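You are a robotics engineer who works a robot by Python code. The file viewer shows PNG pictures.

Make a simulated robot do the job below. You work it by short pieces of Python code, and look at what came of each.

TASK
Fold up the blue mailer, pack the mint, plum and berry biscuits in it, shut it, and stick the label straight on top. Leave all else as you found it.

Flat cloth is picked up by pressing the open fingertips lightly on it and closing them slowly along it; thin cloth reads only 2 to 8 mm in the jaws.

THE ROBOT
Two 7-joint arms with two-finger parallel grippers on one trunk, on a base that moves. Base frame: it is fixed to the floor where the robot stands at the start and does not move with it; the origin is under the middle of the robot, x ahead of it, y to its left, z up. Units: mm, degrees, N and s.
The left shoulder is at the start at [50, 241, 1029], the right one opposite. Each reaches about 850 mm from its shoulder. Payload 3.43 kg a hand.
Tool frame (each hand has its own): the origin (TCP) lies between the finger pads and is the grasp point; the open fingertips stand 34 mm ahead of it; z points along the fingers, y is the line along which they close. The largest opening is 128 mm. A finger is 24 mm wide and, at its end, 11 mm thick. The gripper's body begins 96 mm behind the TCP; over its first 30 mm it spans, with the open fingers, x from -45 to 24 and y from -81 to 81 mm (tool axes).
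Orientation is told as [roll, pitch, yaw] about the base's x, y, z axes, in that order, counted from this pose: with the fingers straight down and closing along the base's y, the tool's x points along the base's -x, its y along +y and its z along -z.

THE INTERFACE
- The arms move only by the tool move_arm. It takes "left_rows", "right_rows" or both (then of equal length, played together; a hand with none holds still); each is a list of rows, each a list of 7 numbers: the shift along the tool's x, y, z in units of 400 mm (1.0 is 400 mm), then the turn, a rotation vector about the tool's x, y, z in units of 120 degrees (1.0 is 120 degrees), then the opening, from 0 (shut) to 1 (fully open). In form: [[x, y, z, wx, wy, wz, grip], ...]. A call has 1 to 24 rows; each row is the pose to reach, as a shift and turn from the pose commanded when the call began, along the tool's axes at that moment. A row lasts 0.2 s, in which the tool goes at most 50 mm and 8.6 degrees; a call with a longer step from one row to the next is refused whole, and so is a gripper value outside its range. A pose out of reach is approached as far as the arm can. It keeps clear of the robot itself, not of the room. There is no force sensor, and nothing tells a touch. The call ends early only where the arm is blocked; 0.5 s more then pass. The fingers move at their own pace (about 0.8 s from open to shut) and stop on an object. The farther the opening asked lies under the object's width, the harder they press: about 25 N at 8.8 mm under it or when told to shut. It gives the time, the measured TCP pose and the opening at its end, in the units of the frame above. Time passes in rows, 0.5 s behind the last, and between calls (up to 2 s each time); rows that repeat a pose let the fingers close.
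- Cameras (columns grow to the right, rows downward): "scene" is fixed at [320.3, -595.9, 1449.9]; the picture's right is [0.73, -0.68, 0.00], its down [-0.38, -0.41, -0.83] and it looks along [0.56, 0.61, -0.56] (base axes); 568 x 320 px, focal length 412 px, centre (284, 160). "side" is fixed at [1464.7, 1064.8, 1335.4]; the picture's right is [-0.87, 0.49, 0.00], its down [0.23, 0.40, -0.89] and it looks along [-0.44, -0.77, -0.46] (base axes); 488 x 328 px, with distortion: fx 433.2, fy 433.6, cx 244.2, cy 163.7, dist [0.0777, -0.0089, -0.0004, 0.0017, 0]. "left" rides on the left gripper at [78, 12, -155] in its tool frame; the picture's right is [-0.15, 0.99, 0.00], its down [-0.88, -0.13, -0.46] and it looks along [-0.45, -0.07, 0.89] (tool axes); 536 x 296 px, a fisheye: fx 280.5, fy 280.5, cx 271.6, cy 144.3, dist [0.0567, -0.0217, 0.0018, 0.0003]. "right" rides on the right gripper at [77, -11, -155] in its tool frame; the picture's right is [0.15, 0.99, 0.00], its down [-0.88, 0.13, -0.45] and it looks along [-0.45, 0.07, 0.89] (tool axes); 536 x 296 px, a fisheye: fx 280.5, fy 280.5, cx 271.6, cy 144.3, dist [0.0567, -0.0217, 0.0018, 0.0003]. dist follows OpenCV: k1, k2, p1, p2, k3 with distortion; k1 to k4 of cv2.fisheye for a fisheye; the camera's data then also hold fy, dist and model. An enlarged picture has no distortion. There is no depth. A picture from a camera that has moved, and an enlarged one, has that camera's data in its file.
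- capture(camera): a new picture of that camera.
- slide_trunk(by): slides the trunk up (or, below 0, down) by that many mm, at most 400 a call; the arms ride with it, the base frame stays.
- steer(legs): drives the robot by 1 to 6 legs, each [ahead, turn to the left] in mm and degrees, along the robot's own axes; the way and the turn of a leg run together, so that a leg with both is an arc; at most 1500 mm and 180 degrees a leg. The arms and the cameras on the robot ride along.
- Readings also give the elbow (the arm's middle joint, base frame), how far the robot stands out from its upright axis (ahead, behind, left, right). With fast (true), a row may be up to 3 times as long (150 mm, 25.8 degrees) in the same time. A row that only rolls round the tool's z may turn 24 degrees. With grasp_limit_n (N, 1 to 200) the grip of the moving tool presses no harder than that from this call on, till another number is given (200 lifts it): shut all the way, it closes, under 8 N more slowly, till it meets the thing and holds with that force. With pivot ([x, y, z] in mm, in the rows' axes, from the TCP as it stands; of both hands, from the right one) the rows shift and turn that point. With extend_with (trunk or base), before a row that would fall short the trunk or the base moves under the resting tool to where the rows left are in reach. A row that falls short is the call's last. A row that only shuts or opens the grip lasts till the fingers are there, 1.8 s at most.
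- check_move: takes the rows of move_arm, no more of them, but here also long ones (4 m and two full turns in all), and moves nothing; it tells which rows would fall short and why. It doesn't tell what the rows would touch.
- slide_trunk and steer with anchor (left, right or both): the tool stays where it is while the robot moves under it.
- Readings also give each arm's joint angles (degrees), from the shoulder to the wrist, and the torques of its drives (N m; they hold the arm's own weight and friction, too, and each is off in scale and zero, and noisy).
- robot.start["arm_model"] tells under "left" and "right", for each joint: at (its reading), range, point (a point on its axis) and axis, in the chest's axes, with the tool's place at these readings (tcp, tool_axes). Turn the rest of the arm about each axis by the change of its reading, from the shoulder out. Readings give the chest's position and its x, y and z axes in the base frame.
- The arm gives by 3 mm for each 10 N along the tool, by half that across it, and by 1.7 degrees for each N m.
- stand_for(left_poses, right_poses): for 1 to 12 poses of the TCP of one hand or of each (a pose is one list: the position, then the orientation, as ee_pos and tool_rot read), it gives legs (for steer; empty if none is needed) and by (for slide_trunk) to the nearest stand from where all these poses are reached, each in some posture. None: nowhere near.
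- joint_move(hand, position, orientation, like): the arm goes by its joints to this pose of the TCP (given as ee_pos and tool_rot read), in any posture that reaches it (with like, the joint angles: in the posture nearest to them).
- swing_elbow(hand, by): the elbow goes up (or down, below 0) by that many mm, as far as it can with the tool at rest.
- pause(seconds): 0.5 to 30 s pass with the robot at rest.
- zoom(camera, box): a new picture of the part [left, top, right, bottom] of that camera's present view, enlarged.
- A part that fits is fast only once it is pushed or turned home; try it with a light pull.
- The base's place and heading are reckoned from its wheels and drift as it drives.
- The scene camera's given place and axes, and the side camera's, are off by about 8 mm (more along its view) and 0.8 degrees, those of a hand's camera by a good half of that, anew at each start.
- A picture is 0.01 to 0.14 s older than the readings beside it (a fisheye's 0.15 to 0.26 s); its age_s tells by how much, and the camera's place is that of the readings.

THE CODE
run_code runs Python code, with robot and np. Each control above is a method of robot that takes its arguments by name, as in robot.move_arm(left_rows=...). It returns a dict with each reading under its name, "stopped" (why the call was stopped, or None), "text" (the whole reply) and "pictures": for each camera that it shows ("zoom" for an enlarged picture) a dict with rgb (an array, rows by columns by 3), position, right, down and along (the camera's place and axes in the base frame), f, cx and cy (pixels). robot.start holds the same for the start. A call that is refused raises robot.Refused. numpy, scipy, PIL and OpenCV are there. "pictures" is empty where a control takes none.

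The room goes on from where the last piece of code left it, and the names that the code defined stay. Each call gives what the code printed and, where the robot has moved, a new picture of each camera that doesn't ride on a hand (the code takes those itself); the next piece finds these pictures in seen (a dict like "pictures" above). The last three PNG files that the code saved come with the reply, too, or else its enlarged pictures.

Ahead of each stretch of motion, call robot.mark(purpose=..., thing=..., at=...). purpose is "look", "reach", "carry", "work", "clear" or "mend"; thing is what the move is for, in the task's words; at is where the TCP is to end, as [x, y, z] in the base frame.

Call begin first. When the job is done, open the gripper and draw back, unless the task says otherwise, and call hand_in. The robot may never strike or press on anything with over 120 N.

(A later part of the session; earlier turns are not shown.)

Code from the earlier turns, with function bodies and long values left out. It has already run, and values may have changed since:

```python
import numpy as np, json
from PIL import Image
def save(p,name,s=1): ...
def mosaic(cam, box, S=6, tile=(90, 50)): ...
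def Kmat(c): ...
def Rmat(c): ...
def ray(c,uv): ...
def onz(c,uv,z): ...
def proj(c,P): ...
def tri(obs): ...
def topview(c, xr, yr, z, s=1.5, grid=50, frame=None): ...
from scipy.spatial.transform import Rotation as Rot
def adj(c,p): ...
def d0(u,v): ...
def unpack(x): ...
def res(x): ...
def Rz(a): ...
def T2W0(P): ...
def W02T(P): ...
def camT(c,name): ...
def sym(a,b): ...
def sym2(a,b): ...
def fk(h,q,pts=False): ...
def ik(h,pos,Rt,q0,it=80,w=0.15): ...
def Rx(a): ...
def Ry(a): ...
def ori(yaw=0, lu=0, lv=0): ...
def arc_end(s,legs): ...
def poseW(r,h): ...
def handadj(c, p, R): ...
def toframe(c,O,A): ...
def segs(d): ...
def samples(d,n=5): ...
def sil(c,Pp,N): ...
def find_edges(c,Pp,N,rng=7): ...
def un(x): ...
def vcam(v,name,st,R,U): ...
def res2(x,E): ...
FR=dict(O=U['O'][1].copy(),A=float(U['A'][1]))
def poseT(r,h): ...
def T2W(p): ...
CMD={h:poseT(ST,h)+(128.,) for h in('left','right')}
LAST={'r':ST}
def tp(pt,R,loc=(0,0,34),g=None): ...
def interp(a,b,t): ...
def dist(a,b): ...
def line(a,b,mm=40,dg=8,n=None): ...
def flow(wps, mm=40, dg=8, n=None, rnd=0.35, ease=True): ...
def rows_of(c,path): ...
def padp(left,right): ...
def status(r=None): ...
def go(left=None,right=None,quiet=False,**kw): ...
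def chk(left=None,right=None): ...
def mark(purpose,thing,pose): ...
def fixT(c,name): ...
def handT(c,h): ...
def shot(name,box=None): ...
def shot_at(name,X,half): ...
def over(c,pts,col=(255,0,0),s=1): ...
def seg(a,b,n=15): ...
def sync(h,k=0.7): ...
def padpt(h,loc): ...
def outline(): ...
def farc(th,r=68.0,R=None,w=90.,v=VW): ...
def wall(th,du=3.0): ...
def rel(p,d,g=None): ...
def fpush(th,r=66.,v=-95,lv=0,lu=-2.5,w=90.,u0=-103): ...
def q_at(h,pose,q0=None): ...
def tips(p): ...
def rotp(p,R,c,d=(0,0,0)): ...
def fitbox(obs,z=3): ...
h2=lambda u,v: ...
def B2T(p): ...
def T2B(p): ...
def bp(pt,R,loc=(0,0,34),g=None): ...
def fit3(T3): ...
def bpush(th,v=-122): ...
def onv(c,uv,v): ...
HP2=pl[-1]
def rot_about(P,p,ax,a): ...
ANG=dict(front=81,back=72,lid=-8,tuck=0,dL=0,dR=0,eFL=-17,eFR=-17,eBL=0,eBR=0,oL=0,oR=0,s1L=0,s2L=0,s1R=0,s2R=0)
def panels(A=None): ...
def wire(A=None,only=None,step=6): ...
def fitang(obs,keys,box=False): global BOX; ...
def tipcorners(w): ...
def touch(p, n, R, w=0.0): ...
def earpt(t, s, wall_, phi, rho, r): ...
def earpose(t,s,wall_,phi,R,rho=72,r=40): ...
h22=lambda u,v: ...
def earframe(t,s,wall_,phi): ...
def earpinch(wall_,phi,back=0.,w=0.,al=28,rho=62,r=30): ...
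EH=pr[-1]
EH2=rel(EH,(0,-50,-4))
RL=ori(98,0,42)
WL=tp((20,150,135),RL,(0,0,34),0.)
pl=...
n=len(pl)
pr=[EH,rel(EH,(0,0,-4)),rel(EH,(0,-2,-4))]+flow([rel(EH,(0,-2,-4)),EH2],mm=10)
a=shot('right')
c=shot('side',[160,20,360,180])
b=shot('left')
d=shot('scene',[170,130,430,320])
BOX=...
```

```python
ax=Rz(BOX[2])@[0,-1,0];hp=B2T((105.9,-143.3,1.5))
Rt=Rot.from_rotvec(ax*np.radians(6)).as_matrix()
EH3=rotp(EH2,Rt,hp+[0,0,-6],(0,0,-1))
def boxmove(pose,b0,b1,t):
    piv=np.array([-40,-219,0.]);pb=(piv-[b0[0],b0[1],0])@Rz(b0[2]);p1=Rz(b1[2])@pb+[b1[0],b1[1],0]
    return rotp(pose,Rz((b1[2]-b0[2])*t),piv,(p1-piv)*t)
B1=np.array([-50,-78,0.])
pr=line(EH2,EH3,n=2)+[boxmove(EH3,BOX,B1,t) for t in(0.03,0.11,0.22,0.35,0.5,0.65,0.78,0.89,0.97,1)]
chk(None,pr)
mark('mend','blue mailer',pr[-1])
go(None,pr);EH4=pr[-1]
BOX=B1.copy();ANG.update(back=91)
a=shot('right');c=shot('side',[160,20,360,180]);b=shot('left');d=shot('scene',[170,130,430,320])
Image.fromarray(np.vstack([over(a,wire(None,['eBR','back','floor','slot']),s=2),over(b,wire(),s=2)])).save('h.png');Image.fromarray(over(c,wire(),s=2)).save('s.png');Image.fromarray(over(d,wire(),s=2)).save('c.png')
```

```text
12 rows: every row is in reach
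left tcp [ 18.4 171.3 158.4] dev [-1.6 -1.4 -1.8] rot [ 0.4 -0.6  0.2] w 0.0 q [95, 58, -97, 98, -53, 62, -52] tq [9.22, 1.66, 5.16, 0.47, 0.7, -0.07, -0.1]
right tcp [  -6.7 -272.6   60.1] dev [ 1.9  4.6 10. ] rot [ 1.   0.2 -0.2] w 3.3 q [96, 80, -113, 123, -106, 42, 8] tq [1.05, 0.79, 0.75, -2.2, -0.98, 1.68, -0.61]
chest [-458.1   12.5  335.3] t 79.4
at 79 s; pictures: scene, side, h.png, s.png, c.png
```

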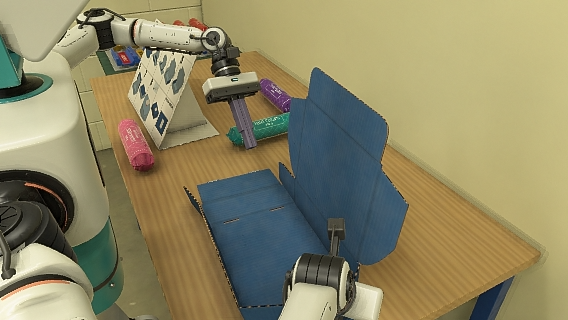

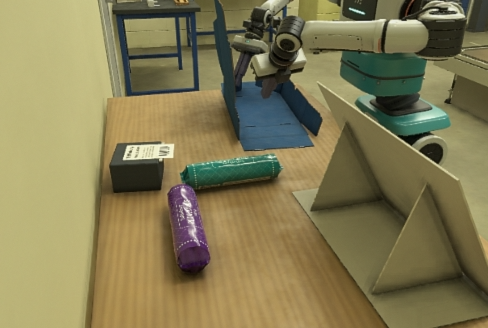

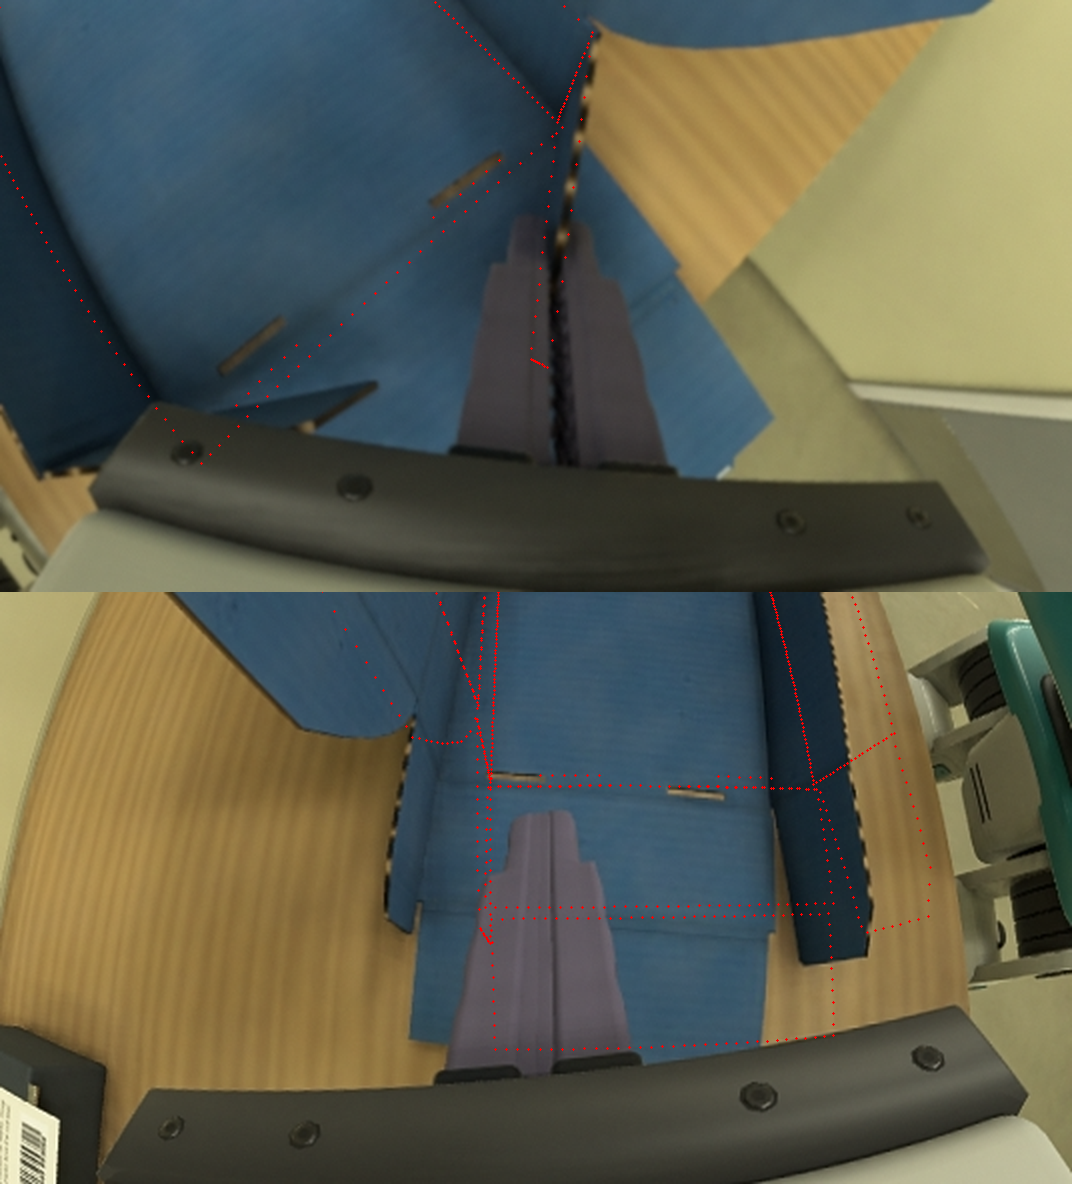

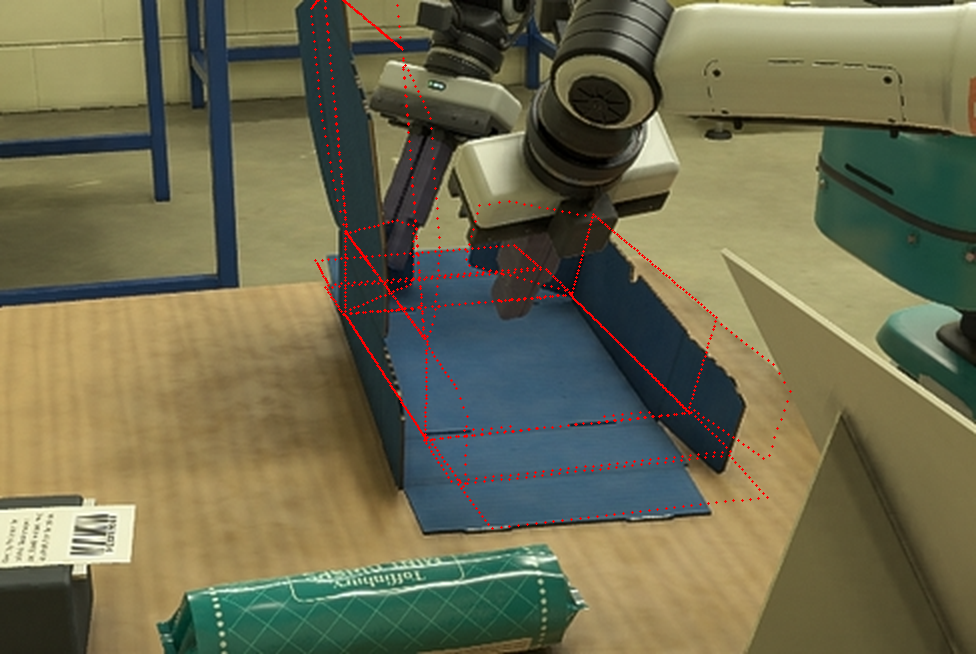

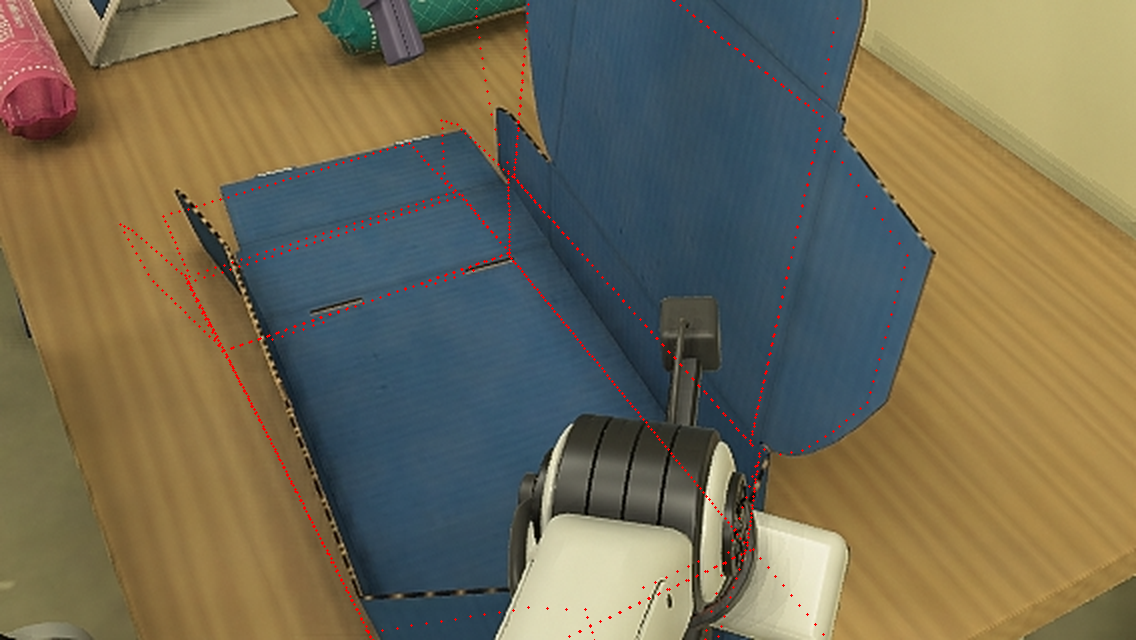

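```python
BOX=fitbox([(d,h2(311,312),(-74.7,140.2)),(d,h2(361,299),(-38.2,140.2)),(d,h2(466,271),(38.2,140.2)),(d,h2(512,259),(74.7,140.2)),(a,h2(501,154),(74.7,-140.2)),(a,h2(430,203),(38.2,-140.2)),(a,h2(283,318),(-38.2,-140.2)),(a,h2(219,372),(-74.7,-140.2)),(b,h2(490,775-592),(74.7,140.2)),(b,h2(541,778-592),(38.2,140.2)),(b,h2(668,792-592),(-38.2,140.2)),(b,h2(723,797-592),(-74.7,140.2))])
fitang([(b,h2(415,712-592),'lid',3),(d,h2(551,161),'lid',3),(d,h2(763,446),'lid',0),(d,h2(843,119),'lid',1),(d,h2(364,595),'front',1),(d,h2(237,262),'front',2),(d,h2(177,190),'eFL',3),(b,h2(868,956-592),'eFL',3),(d,h2(498,109),'eBL',3),(b,h2(388,915-592),'eBL',3),(a,h2(597,24),'back',1)],['back','lid','front','eFL','eBL'])
def elbows(): return [((np.array(LAST['r'][h+'_elbow'])-FR['O'])@Rz(FR['A'])).round(0) for h in('left','right')]
phs=[-10,5,21,37,53,69,85,101,117,133,147,158]
oe=lambda f:ori(np.interp(f,[-10,134],[100,172]),np.interp(f,[90,158],[0,-18]),np.interp(f,[-10,134,158],[44,36,28]))
eb=[earpose(1,1,90.5,f,oe(f),r=42,rho=74) for f in phs]
p1=flow([CMD['left'],bp((100,250,112),oe(-10),g=0.),bp((140,240,100),oe(-10),g=0.),eb[0]],mm=36)+eb[1:]
for p in p1: print(T2B(p[0]+p[1]@[0,0,34]).round(0),end=' ')
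print(T2B(CMD['left'][0]+CMD['left'][1]@[0,0,34]));print([round(dist(a_,b_)[1]) for a_,b_ in zip([CMD['left']]+p1,p1)])
chk(p1,None);print(q_at('left',eb[0]),q_at('left',eb[-1]))
```

```text
box [-31.99 -70.7   -6.05] res [ 0.6  0.8  1.7  0.7  0.5  0.2  1.9  0.1  0.3 -1.5  0.  -1.7  0.2 -0.1
  0.2  0.7  0.6 -0.1 -3.7  1.1 -0.7 -0.5 -1.6  0.4]
{'back': 90.1, 'lid': -5.3, 'front': 79.5, 'eFL': -14.2, 'eBL': 0.6} [-32.  -70.7  -6.1] [  0.4  -8.    5.    4.1  -1.7  -1.1  -0.1  -0.5   0.   -3.2  -2.4 -13.8
  -0.8  -0.8  -0.1   0.5   0.5  -0.9   0.2   2.    4.8   4.4]
[ 44. 230. 130.] [ 71. 240. 121.] [ 98. 247. 113.] [126. 243. 104.] [138. 231.  82.] [135. 219.  55.] [134. 213.  44.] [114. 218.  44.] [ 92. 217.  43.] [ 71. 210.  43.] [ 53. 197.  43.] [ 41. 181.  43.] [ 33. 163.  43.] [ 30. 143.  43.] [ 33. 123.  43.] [ 41. 104.  43.] [53. 89. 43.] [66. 80. 43.] [ 28.42834549 224.94899454 135.        ]
[1, 2, 2, 0, 0, 0, 0, 8, 8, 8, 8, 8, 8, 7, 6, 7, 6, 5]
18 rows: every row is in reach
(array([ 77.,  32., -83.,  54., -55.,  75., -74.]), np.float64(0.0), 40) (array([  82.,   34.,  -92.,  103., -100.,   52.,   52.]), np.float64(0.0), 41)
at 79 s; pictures: scene, side
```

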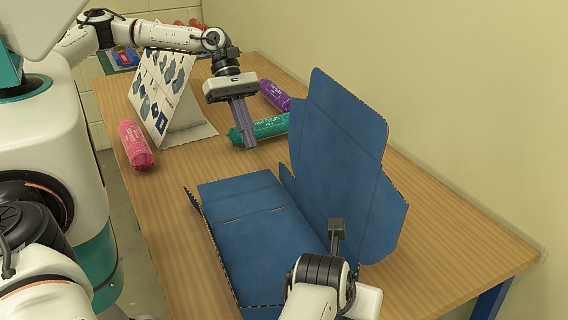

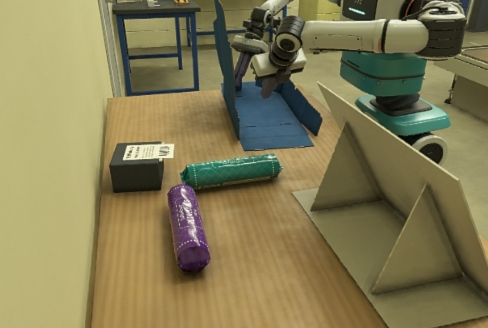

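```python
phs=[-10,4,19,34,49,63,76,86]
oe=lambda f:ori(np.interp(f,[-10,90],[100,152]),np.interp(f,[40,90],[0,-10]),np.interp(f,[-10,90],[44,36]))
eb=[earpose(1,1,91,f,oe(f),r=38,rho=82) for f in phs]
p1=flow([CMD['left'],bp((100,256,112),oe(-10),g=0.),bp((142,248,100),oe(-10),g=0.),eb[0]],mm=36)
mark('reach','blue mailer, left back ear',eb[0])
if go(p1,None,quiet=True):
    print(elbows())
    mark('work','blue mailer, left back ear',eb[-1])
    go(eb[1:],None);print(elbows())
ANG.update(back=91,eBL=86,eBR=44)
a=shot('right');b=shot('left');d=shot('scene',[170,130,430,320])
Image.fromarray(np.vstack([over(a,wire(None,['eB','back','floor','slot']),s=2),over(b,wire(),s=2)])).save('h.png');Image.fromarray(over(d,wire(),s=2)).save('c.png')
```

```text
[array([-138.,  402.,  294.]), array([-332., -532.,  340.])]
left tcp [  7.4 114.6  67.9] dev [0.2 5.5 2.8] rot [ 0.1 -1.1  1.1] w 0.0 q [98, 49, -116, 106, -64, 38, 1] tq [6.46, -3.78, 3.79, 6.25, 1.29, -0.45, -0.25]
right tcp [  -6.  -280.7   59.6] dev [ 2.5 -3.6  9.5] rot [ 0.6 -0.2 -1. ] w 3.6 q [96, 81, -113, 123, -106, 42, 7] tq [0.96, -5.68, 1.07, 3.64, 0.98, -0.02, -0.63]
chest [-457.6   11.8  337. ] t 83.7
[array([-189.,  475.,  360.]), array([-339., -532.,  336.])]
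at 84 s; pictures: scene, side, h.png, c.png
```

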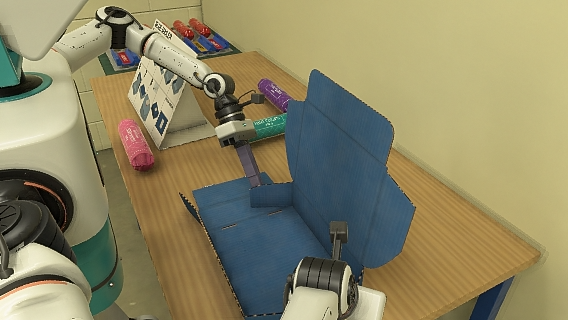

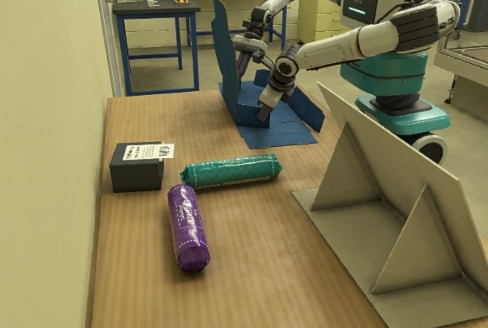

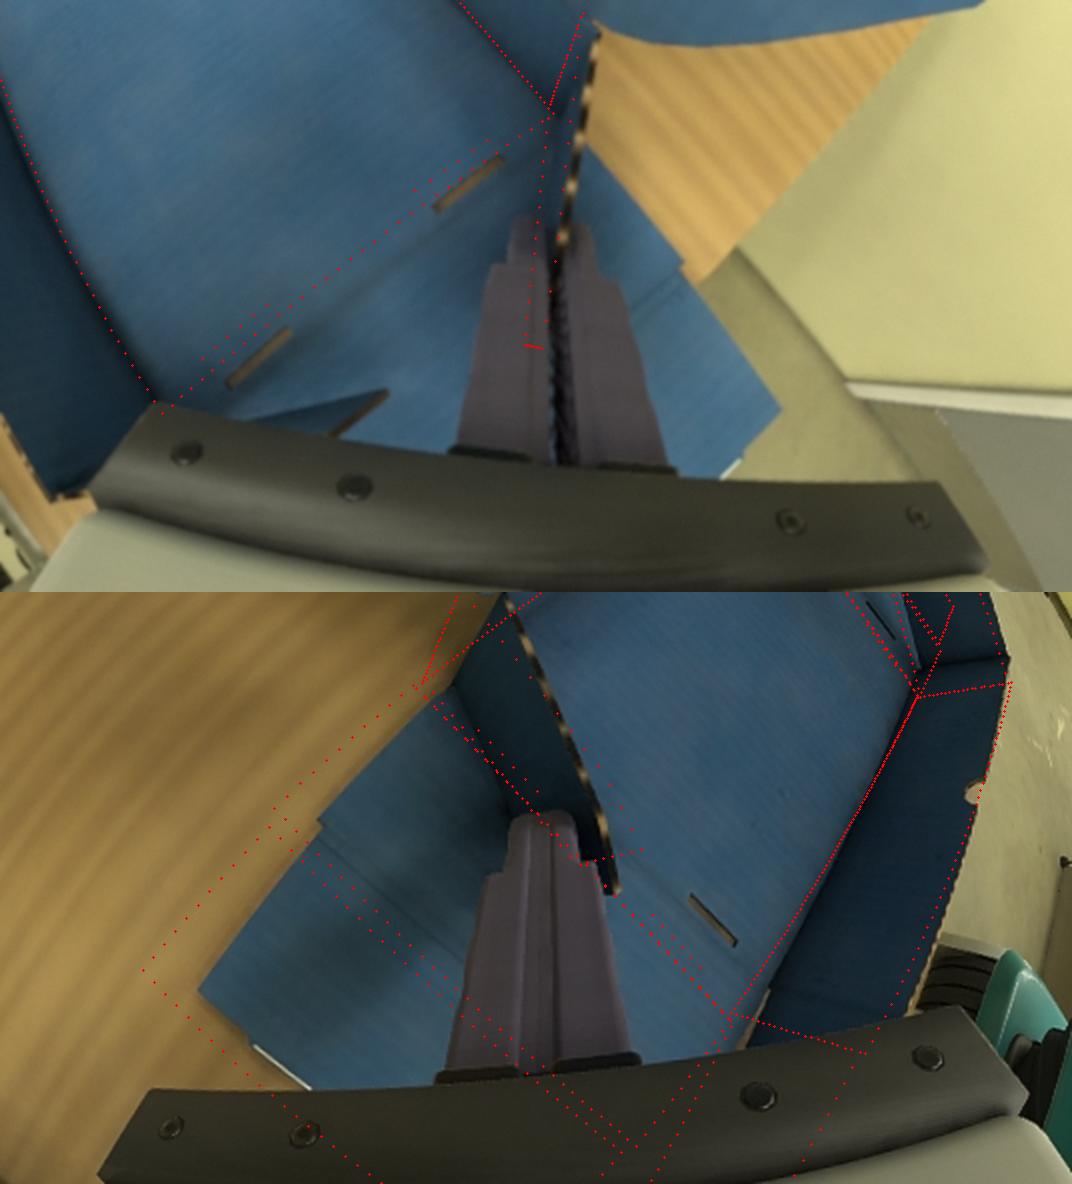

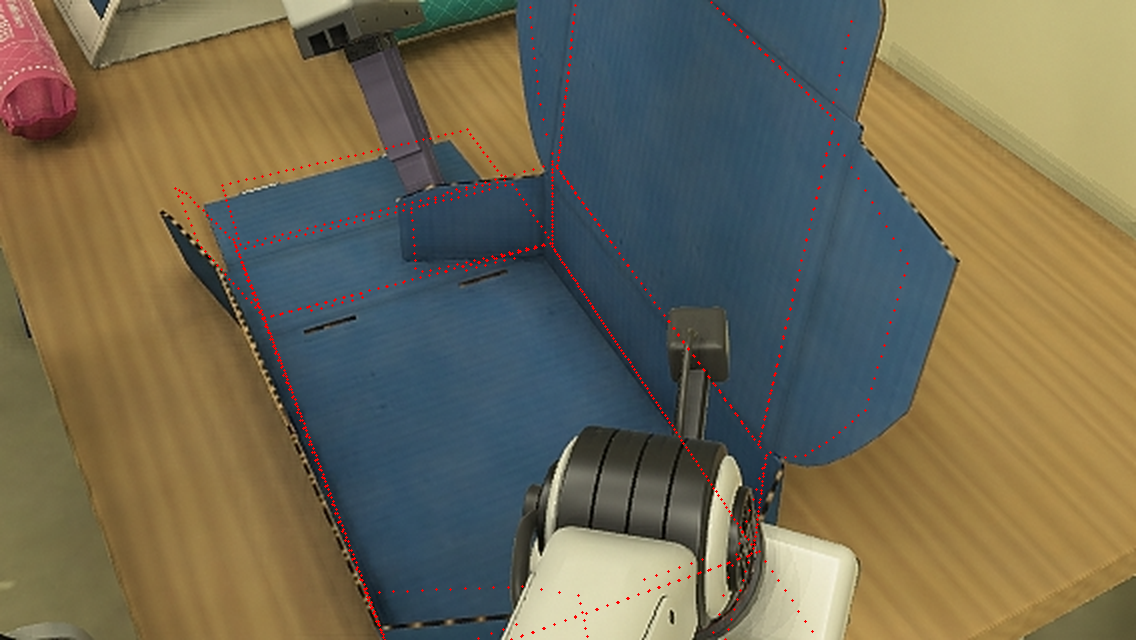

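```python
BOX=fitbox([(d,h2(304,332),(-74.7,140.2)),(d,h2(356,318),(-38.2,140.2)),(d,h2(460,284),(38.2,140.2)),(d,h2(507,272),(74.7,140.2)),(a,h2(503,159),(74.7,-140.2)),(a,h2(433,208),(38.2,-140.2)),(a,h2(290,329),(-38.2,-140.2)),(a,h2(228,387),(-74.7,-140.2)),(b,h2(690,896-592),(-38.2,140.2)),(b,h2(736,945-592),(-74.7,140.2))])
fitang([(d,h2(546,173),'back',2),(d,h2(783,460),'back',1),(d,h2(861,125),'lid',1),(d,h2(398,202),'eBL',3),(d,h2(403,255),'eBL',2),(b,h2(617,892-592),'eBL',3),(d,h2(385,628),'front',1)],['back','lid','eBL','front'])
def tiltback(pose,a_,dz):
    ax=Rz(BOX[2])@[0,-1,0];hp=B2T((105.9,-143.3,1.5))
    return rotp(pose,Rot.from_rotvec(ax*np.radians(a_)).as_matrix(),hp+[0,0,-8],(0,0,dz))
EH5=tiltback(rel(EH4,(2,-3,0)),-3.2,2)
pl=[CMD['left'],CMD['left']]+[earpose(1,1,90.5,f,oe(86),r=38,rho=82) for f in(80,86,91)]
print(T2B(pl[0][0]+pl[0][1]@[0,0,34]),T2B(pl[2][0]+pl[2][1]@[0,0,34]),EH5[0]-EH4[0])
go(pl,[EH5])
a=shot('right');b=shot('left');d=shot('scene',[170,130,430,320]);ANG['eBL']=90
Image.fromarray(np.vstack([over(a,wire(None,['eB','back','floor','slot']),s=2),over(b,wire(),s=2)])).save('h.png');Image.fromarray(over(d,wire(),s=2)).save('c.png')
```

```text
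box [-37.56 -85.11  -3.59] res [ 0.1 -0.1  0.5  1.3 -1.  -1.6  0.4  0.2  1.4 -1.2  0.4 -3.1 -0.1 -2.6
 -0.3 -1.8 -0.7  4.4 -0.7  4.4]
{'back': 90.4, 'lid': -6.2, 'eBL': 67.5, 'front': 80.7} [-37.6 -85.1  -3.6] [ 0.2  0.1 -1.3  4.7  0.2  1.6  0.4 -2.3 -0.5 -0.5  1.7  0.7 -0.6 -5. ]
[ 36.02517786 176.25786205  38.08332864] [ 27.11465176 170.56896856  38.81389766] [ 5.25034021 -3.20402454  5.41238577]
left tcp [-7.6 87.9 62.8] dev [-0.  -1.5 -3. ] rot [ 0.4 -0.3  0. ] w 0.0 q [102, 46, -121, 109, -68, 33, 10] tq [10.19, 2.02, 5.13, 1.21, 0.31, -0.19, -0.05]
right tcp [  -0.6 -280.1   59.7] dev [2.7 0.3 4.2] rot [ 0.8 -0.3 -0.1] w 2.3 q [97, 79, -113, 119, -99, 45, 2] tq [4.56, -2.07, 4.1, 1.47, 0.19, 0.55, -0.23]
chest [-456.6   11.4  336.3] t 85.4
at 85 s; pictures: scene, side, h.png, c.png
```

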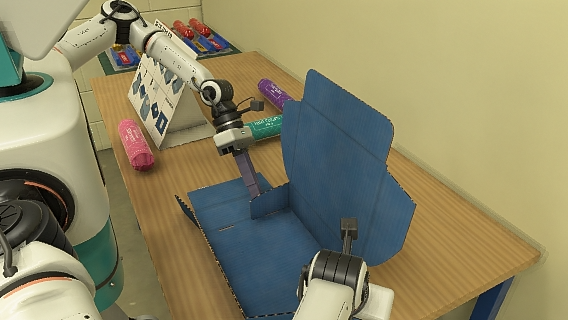

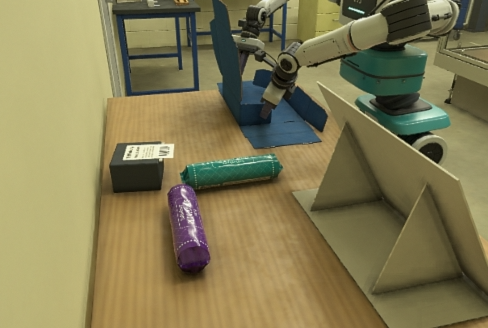

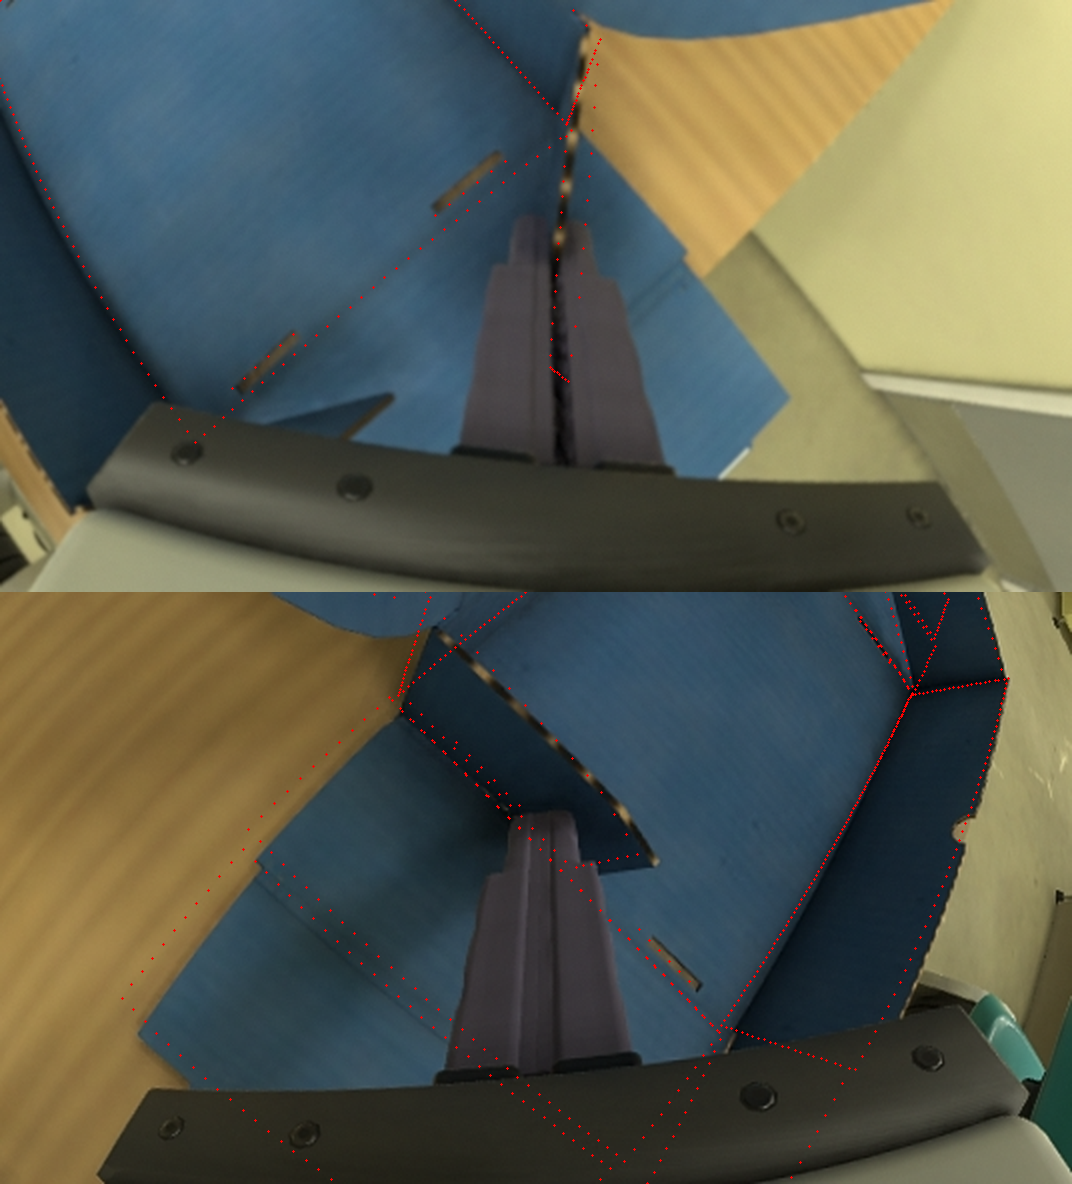

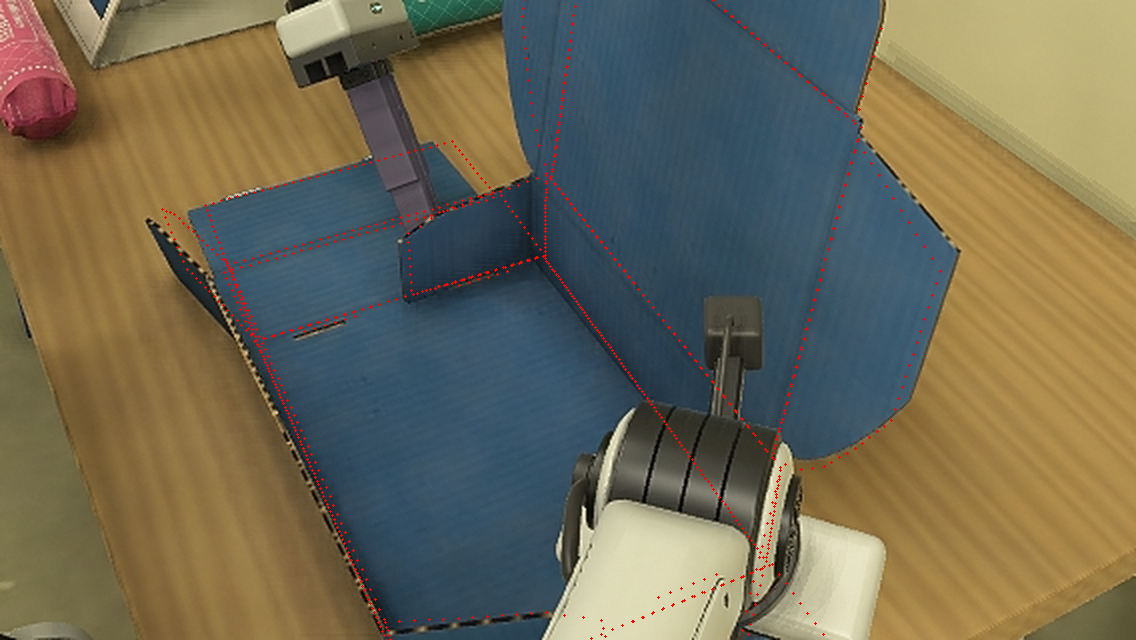

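```python
EH6=tiltback(EH5,3.4,-2.5)
mark('work','blue mailer, left back ear',EH6)
go(None,line(EH5,EH6,n=2),quiet=True)
BOX=BOX+[-4,-1,1.2]
RE=ori(180,0,36)
FS=earpose(-1,1,81,-38,RE,r=38)
p1=flow([CMD['left'],bp((10,205,50),ori(156,-8,36),g=0.),bp((-90,235,106),ori(172,0,36),g=0.),bp((-178,215,102),RE,g=0.),FS],mm=40)
chk(p1,None)
mark('reach','blue mailer, left front ear',FS)
go(p1,None);print(elbows())
a=shot('right');b=shot('left');d=shot('scene',[170,130,430,320]);c=shot('side',[160,20,360,180])
Image.fromarray(np.vstack([over(a,wire(None,['eB','back','floor','slot']),s=2),over(b,wire(),s=2)])).save('h.png');Image.fromarray(over(d,wire(),s=2)).save('c.png');Image.fromarray(over(c,wire(),s=2)).save('s.png')
```

```text
9 rows: left hand would fall short: row 7, 8 (row 7: joint 4 at its end (1 is at the shoulder); short by 25.0 mm and 2.0 degrees; another posture of the arm reaches the last pose; with extend_with the robot looks for a place from which the rows are in reach)
left tcp [-188.1  158.5  119.5] dev [12.2 27.3 61.8] rot [ 0.2 -1.4 -1.3] w 0.0 q [118, 79, -125, 144, -73, 50, 51] tq [5.38, -0.41, 3.7, 1.2, 0.42, -0.14, -0.21]
right tcp [  -3.2 -279.    60. ] dev [ 3.7  1.1 10.7] rot [ 1.2  0.9 -0.1] w 3.4 q [96, 80, -113, 121, -103, 43, 4] tq [0.15, -1.66, -0.41, 0.91, 0.0, 1.29, -0.57]
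chest [-456.5   11.7  336.1] t 88.0
[array([-332.,  553.,  360.]), array([-337., -536.,  335.])]
at 88 s; pictures: scene, side, h.png, c.png, s.png
```

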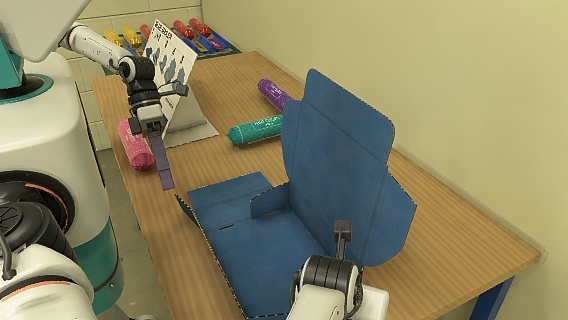

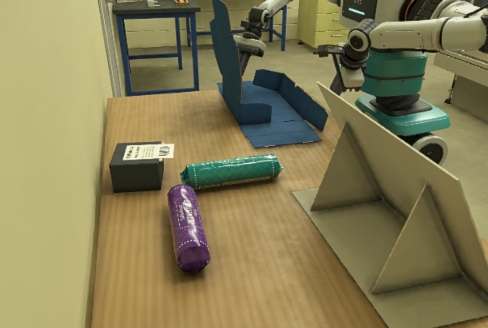

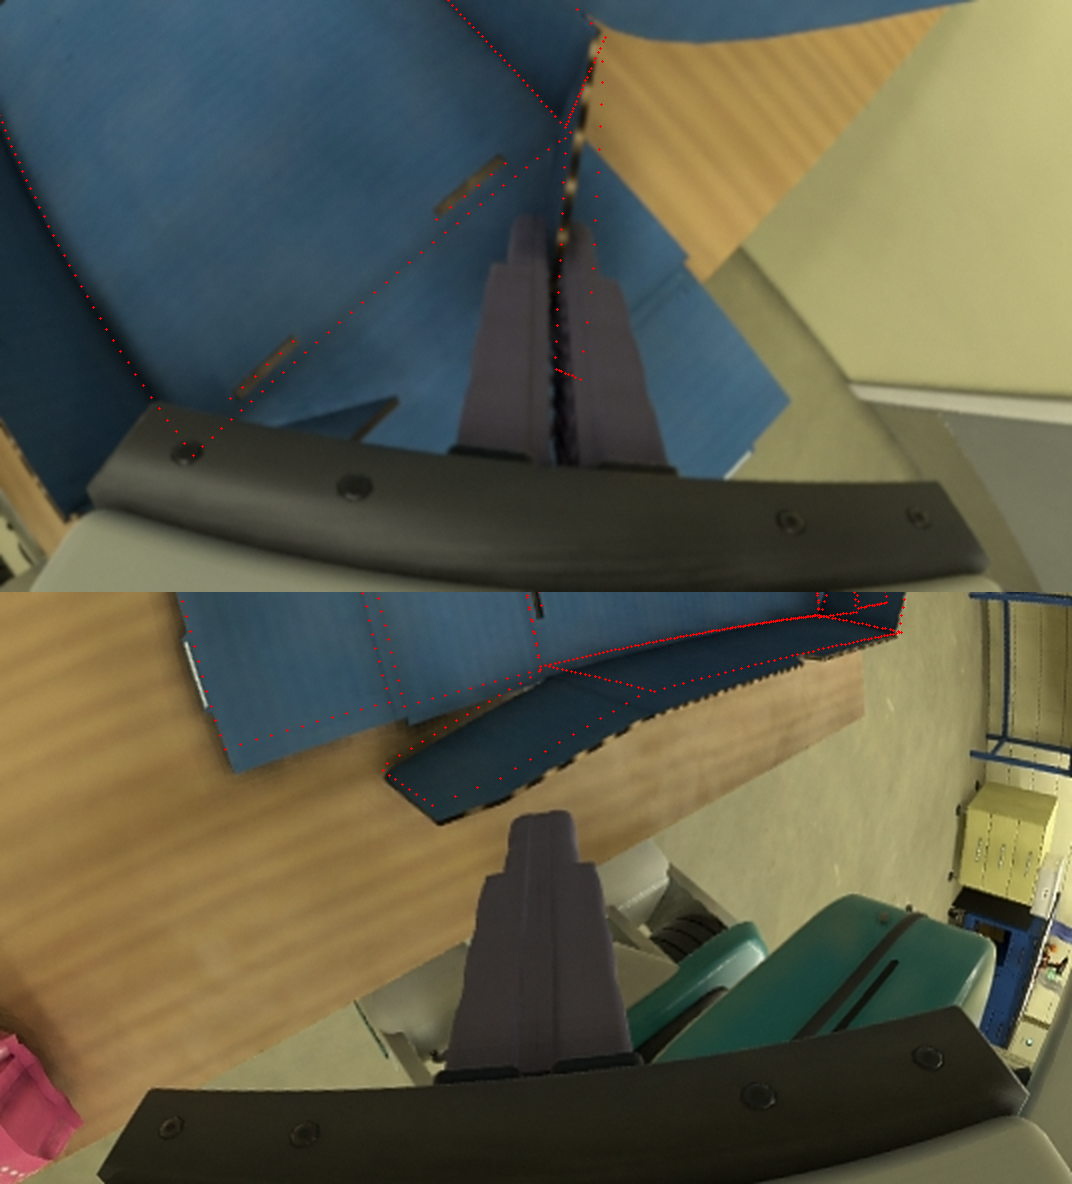

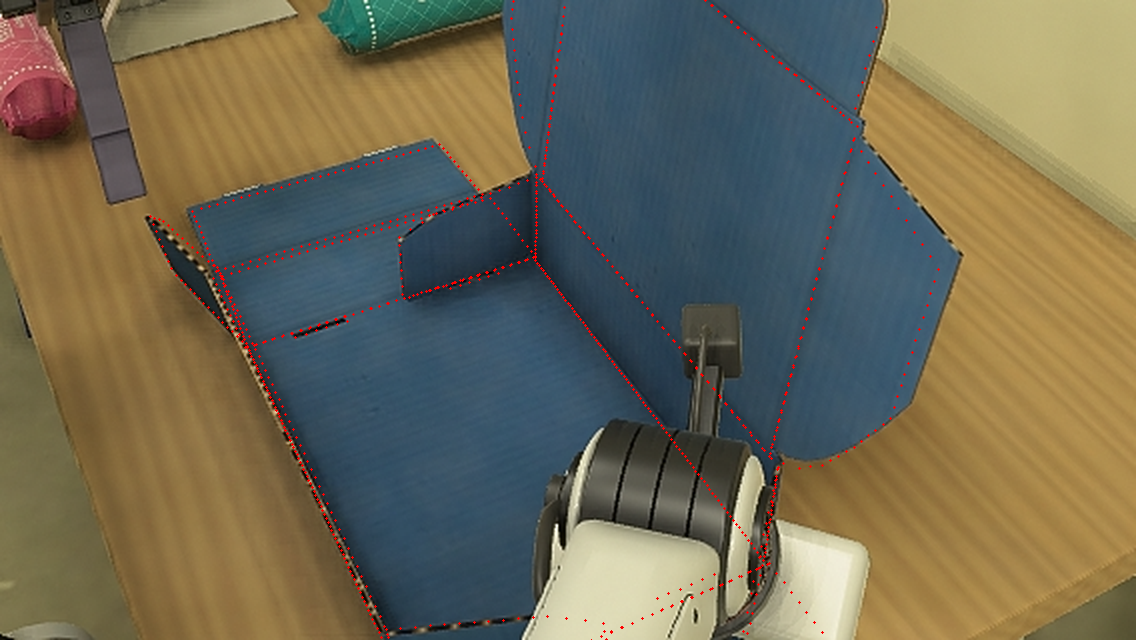

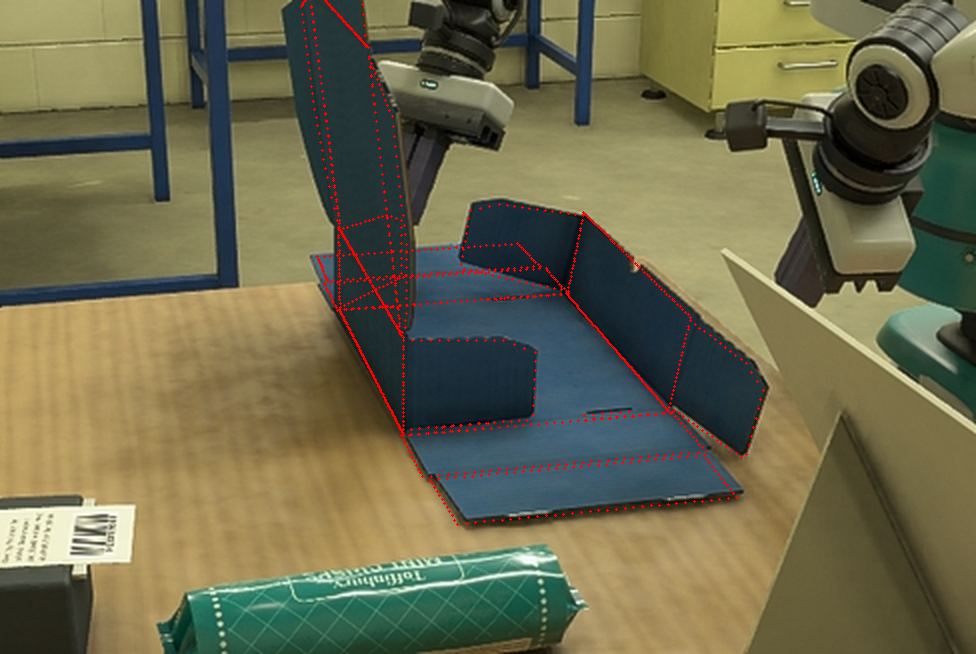

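```python
print(LAST['r']['text'][:900]);print([k for k in LAST['r']])
for p in p1[5:]: print(p[0].round(1))
print(robot.check_move(left_rows=[[0,0,0,0,0,0,0]])['text'])
```

```text
time: 88.0
left_ee_pos: [646.9, 120.5, 919.6]
left_tool_rot: [35.7, 1.4, 161.4]
left_gripper_width: 0.0
left_joint angles: [117.5, 78.6, -125.4, 144.0, -73.1, 50.3, 51.2]
left_joint torques: [5.38, -0.41, 3.7, 1.2, 0.42, -0.14, -0.21]
left_elbow: [609.4, 539.2, 1159.6]
left hand out of reach, approached as far as the arm can: row 7 (row 7: joint 4 at its end (1 is at the shoulder); short by 25.0 mm and 2.0 degrees)
right_ee_pos: [712.9, -349.9, 860.1]
right_tool_rot: [3.0, 32.8, -153.9]
right_gripper_width: 3.4
right_joint angles: [96.4, 80.1, -112.8, 121.3, -102.9, 42.7, 4.4]
right_joint torques: [0.15, -1.66, -0.41, 0.91, 0.0, 1.29, -0.57]
right_elbow: [324.2, -511.8, 1135.1]
left joints allow a turn about the tool's z of: [220.0, -120.0]
trunk travel left (down, up): [-307.0, 95.0]
robot x, y, heading: [351.3, 47.4, -15.2]
stands out: [484.0, 280.0, 606.0, 608.0]
chest position: [349.
['stopped', 'text', 'time', 'left_ee_pos', 'left_tool_rot', 'left_gripper_width', 'left_joint angles', 'left_joint torques', 'left_elbow', 'left hand out of reach, approached as far as the arm can', 'right_ee_pos', 'right_tool_rot', 'right_gripper_width', 'right_joint angles', 'right_joint torques', 'right_elbow', "left joints allow a turn about the tool's z of", 'trunk travel left (down, up)', 'robot x, y, heading', 'stands out', 'chest position', 'chest axes', 'pictures']
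[-180.   161.5  130.8]
[-206.6  149.4  109.9]
[-202.3  136.4   72.6]
[-200.3  131.2   57.7]
every row is in reach
at 88 s; pictures: scene, side
```

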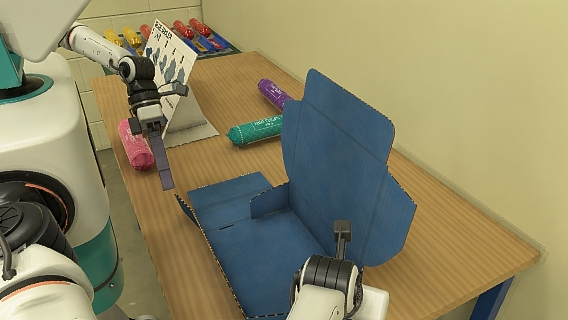

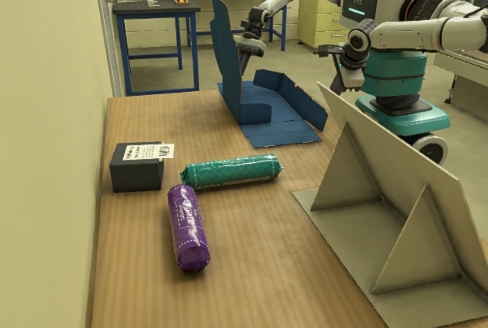

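```python
CMD['left']=poseT(LAST['r'],'left')+(0.,)
def go(left=None,right=None,quiet=False,check=True,**kw):
    P_,n=padp(left,right);k=int(np.ceil(n/24));sz=int(np.ceil(n/k))
    if check:
        idx=np.unique(np.round(np.linspace(0,n-1,min(n,24))).astype(int))
        t=robot.check_move(**{h+'_rows':rows_of(CMD[h],[P_[h][i] for i in idx]) for h in P_})['text']
        if 'every row is in reach' not in t: print('NOT MOVED:',t);return False
    for i in range(0,n,sz):
        r=robot.move_arm(**{h+'_rows':rows_of(CMD[h],P_[h][i:i+sz]) for h in P_},**kw);LAST['r']=r
        short=[k_ for k_ in r if 'out of reach' in k_]
        if r['stopped'] or short:
            print('STOPPED',r['stopped'],[r[k_] for k_ in short]);status()
            for h in('left','right'):
                if h in P_ or (r['stopped'] and h in r['stopped']): CMD[h]=poseT(r,h)+((P_[h][i:i+sz][-1] if h in P_ else CMD[h])[2],)
            return False
        for h in P_: CMD[h]=P_[h][i:i+sz][-1]
    if not quiet: status();print('elbows',elbows())
    return True
of=lambda f:ori(180,np.interp(f,[-38,30,110,158],[10,5,0,14]),np.interp(f,[-38,40,158],[45,40,30]))
phs=(-42,-18,3,23,43,62,80,98,115,131,146,158)
ef=[earpose(-1,1,np.interp(f,[20,60,110],[82,85,89]),f,of(f),r=np.interp(f,[20,110],[38,36]),rho=74) for f in phs]
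p1=flow([CMD['left'],bp((-182,215,92),ori(180,7,42),g=0.),ef[0]],mm=30)
for p in p1+ef: print(T2B(p[0]+p[1]@[0,0,34]).round(0),end=' ')
print([round(dist(a_,b_)[1]) for a_,b_ in zip([CMD['left']]+p1+ef,p1+ef)])
mark('work','blue mailer, left front ear',ef[-1])
if go(p1+ef[1:],None):
    b1=shot('left')
    bk=[earpose(-1,1,w_,f,of(f),r=36,rho=74) for f,w_ in((143,89),(124,88),(104,86),(84,85),(64,84),(50,84))]
    mark('clear','blue mailer, left front ear',bk[-1])
    go(bk,None)
    ANG.update(eFL=80,back=91)
    b=shot('left');d=shot('scene',[170,130,430,320]);c=shot('side',[160,20,360,180])
    Image.fromarray(np.vstack([over(b1,wire(dict(eFL=158,front=86),['eFL','front']),s=2),over(b,wire(),s=2)])).save('h.png');Image.fromarray(over(d,wire(),s=2)).save('c.png');Image.fromarray(over(c,wire(),s=2)).save('s.png')
```

```text
[-166.  217.   92.] [-179.  212.   85.] [-176.  203.   62.] [-172.  193.   40.] [-170.  189.   31.] [-170.  189.   31.] [-146.  210.   34.] [-123.  218.   38.] [-98. 218.  41.] [-72. 209.  43.] [-51. 191.  43.] [-37. 168.  42.] [-32. 145.  40.] [-33. 125.  39.] [-40. 107.  39.] [-52.  91.  38.] [-65.  80.  38.] [4, 6, 2, 2, 1, 0, 2, 2, 2, 2, 2, 2, 2, 2, 5, 5, 4]
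left tcp [-96.3  12.6  65.9] dev [-0.6 -0.7 -0.8] rot [ 0.1 -0.1 -0.2] w 0.0 q [101, 30, -116, 108, -57, 45, 59] tq [10.32, 2.29, 5.02, 0.69, 0.34, -0.22, -0.09]
right tcp [  -3.3 -279.    60. ] dev [ 3.5  1.2 10.7] rot [ 1.2  0.7 -0.1] w 3.4 q [98, 80, -114, 121, -103, 42, 4] tq [0.22, -2.01, 0.09, 0.66, -0.14, 1.16, -0.54]
chest [-457.    11.9  334.2] t 91.7
elbows [array([-133.,  388.,  378.]), array([-335., -531.,  338.])]
left tcp [-93.4 141.9  66.4] dev [ 0.7  0.7 -2. ] rot [-0.2 -0.1 -0.2] w 0.0 q [100, 62, -119, 119, -60, 44, 36] tq [8.38, 1.55, 4.19, 1.62, 0.62, -0.08, -0.11]
right tcp [  -3.3 -279.    60. ] dev [ 3.5  1.2 10.7] rot [ 1.2  0.7 -0.1] w 3.4 q [98, 80, -114, 121, -103, 42, 4] tq [0.51, -1.47, 0.14, 0.99, -0.33, 1.41, -0.48]
chest [-457.1   11.9  334.5] t 93.3
elbows [array([-248.,  516.,  351.]), array([-334., -530.,  338.])]
at 93 s; pictures: scene, side, h.png, c.png, s.png
```

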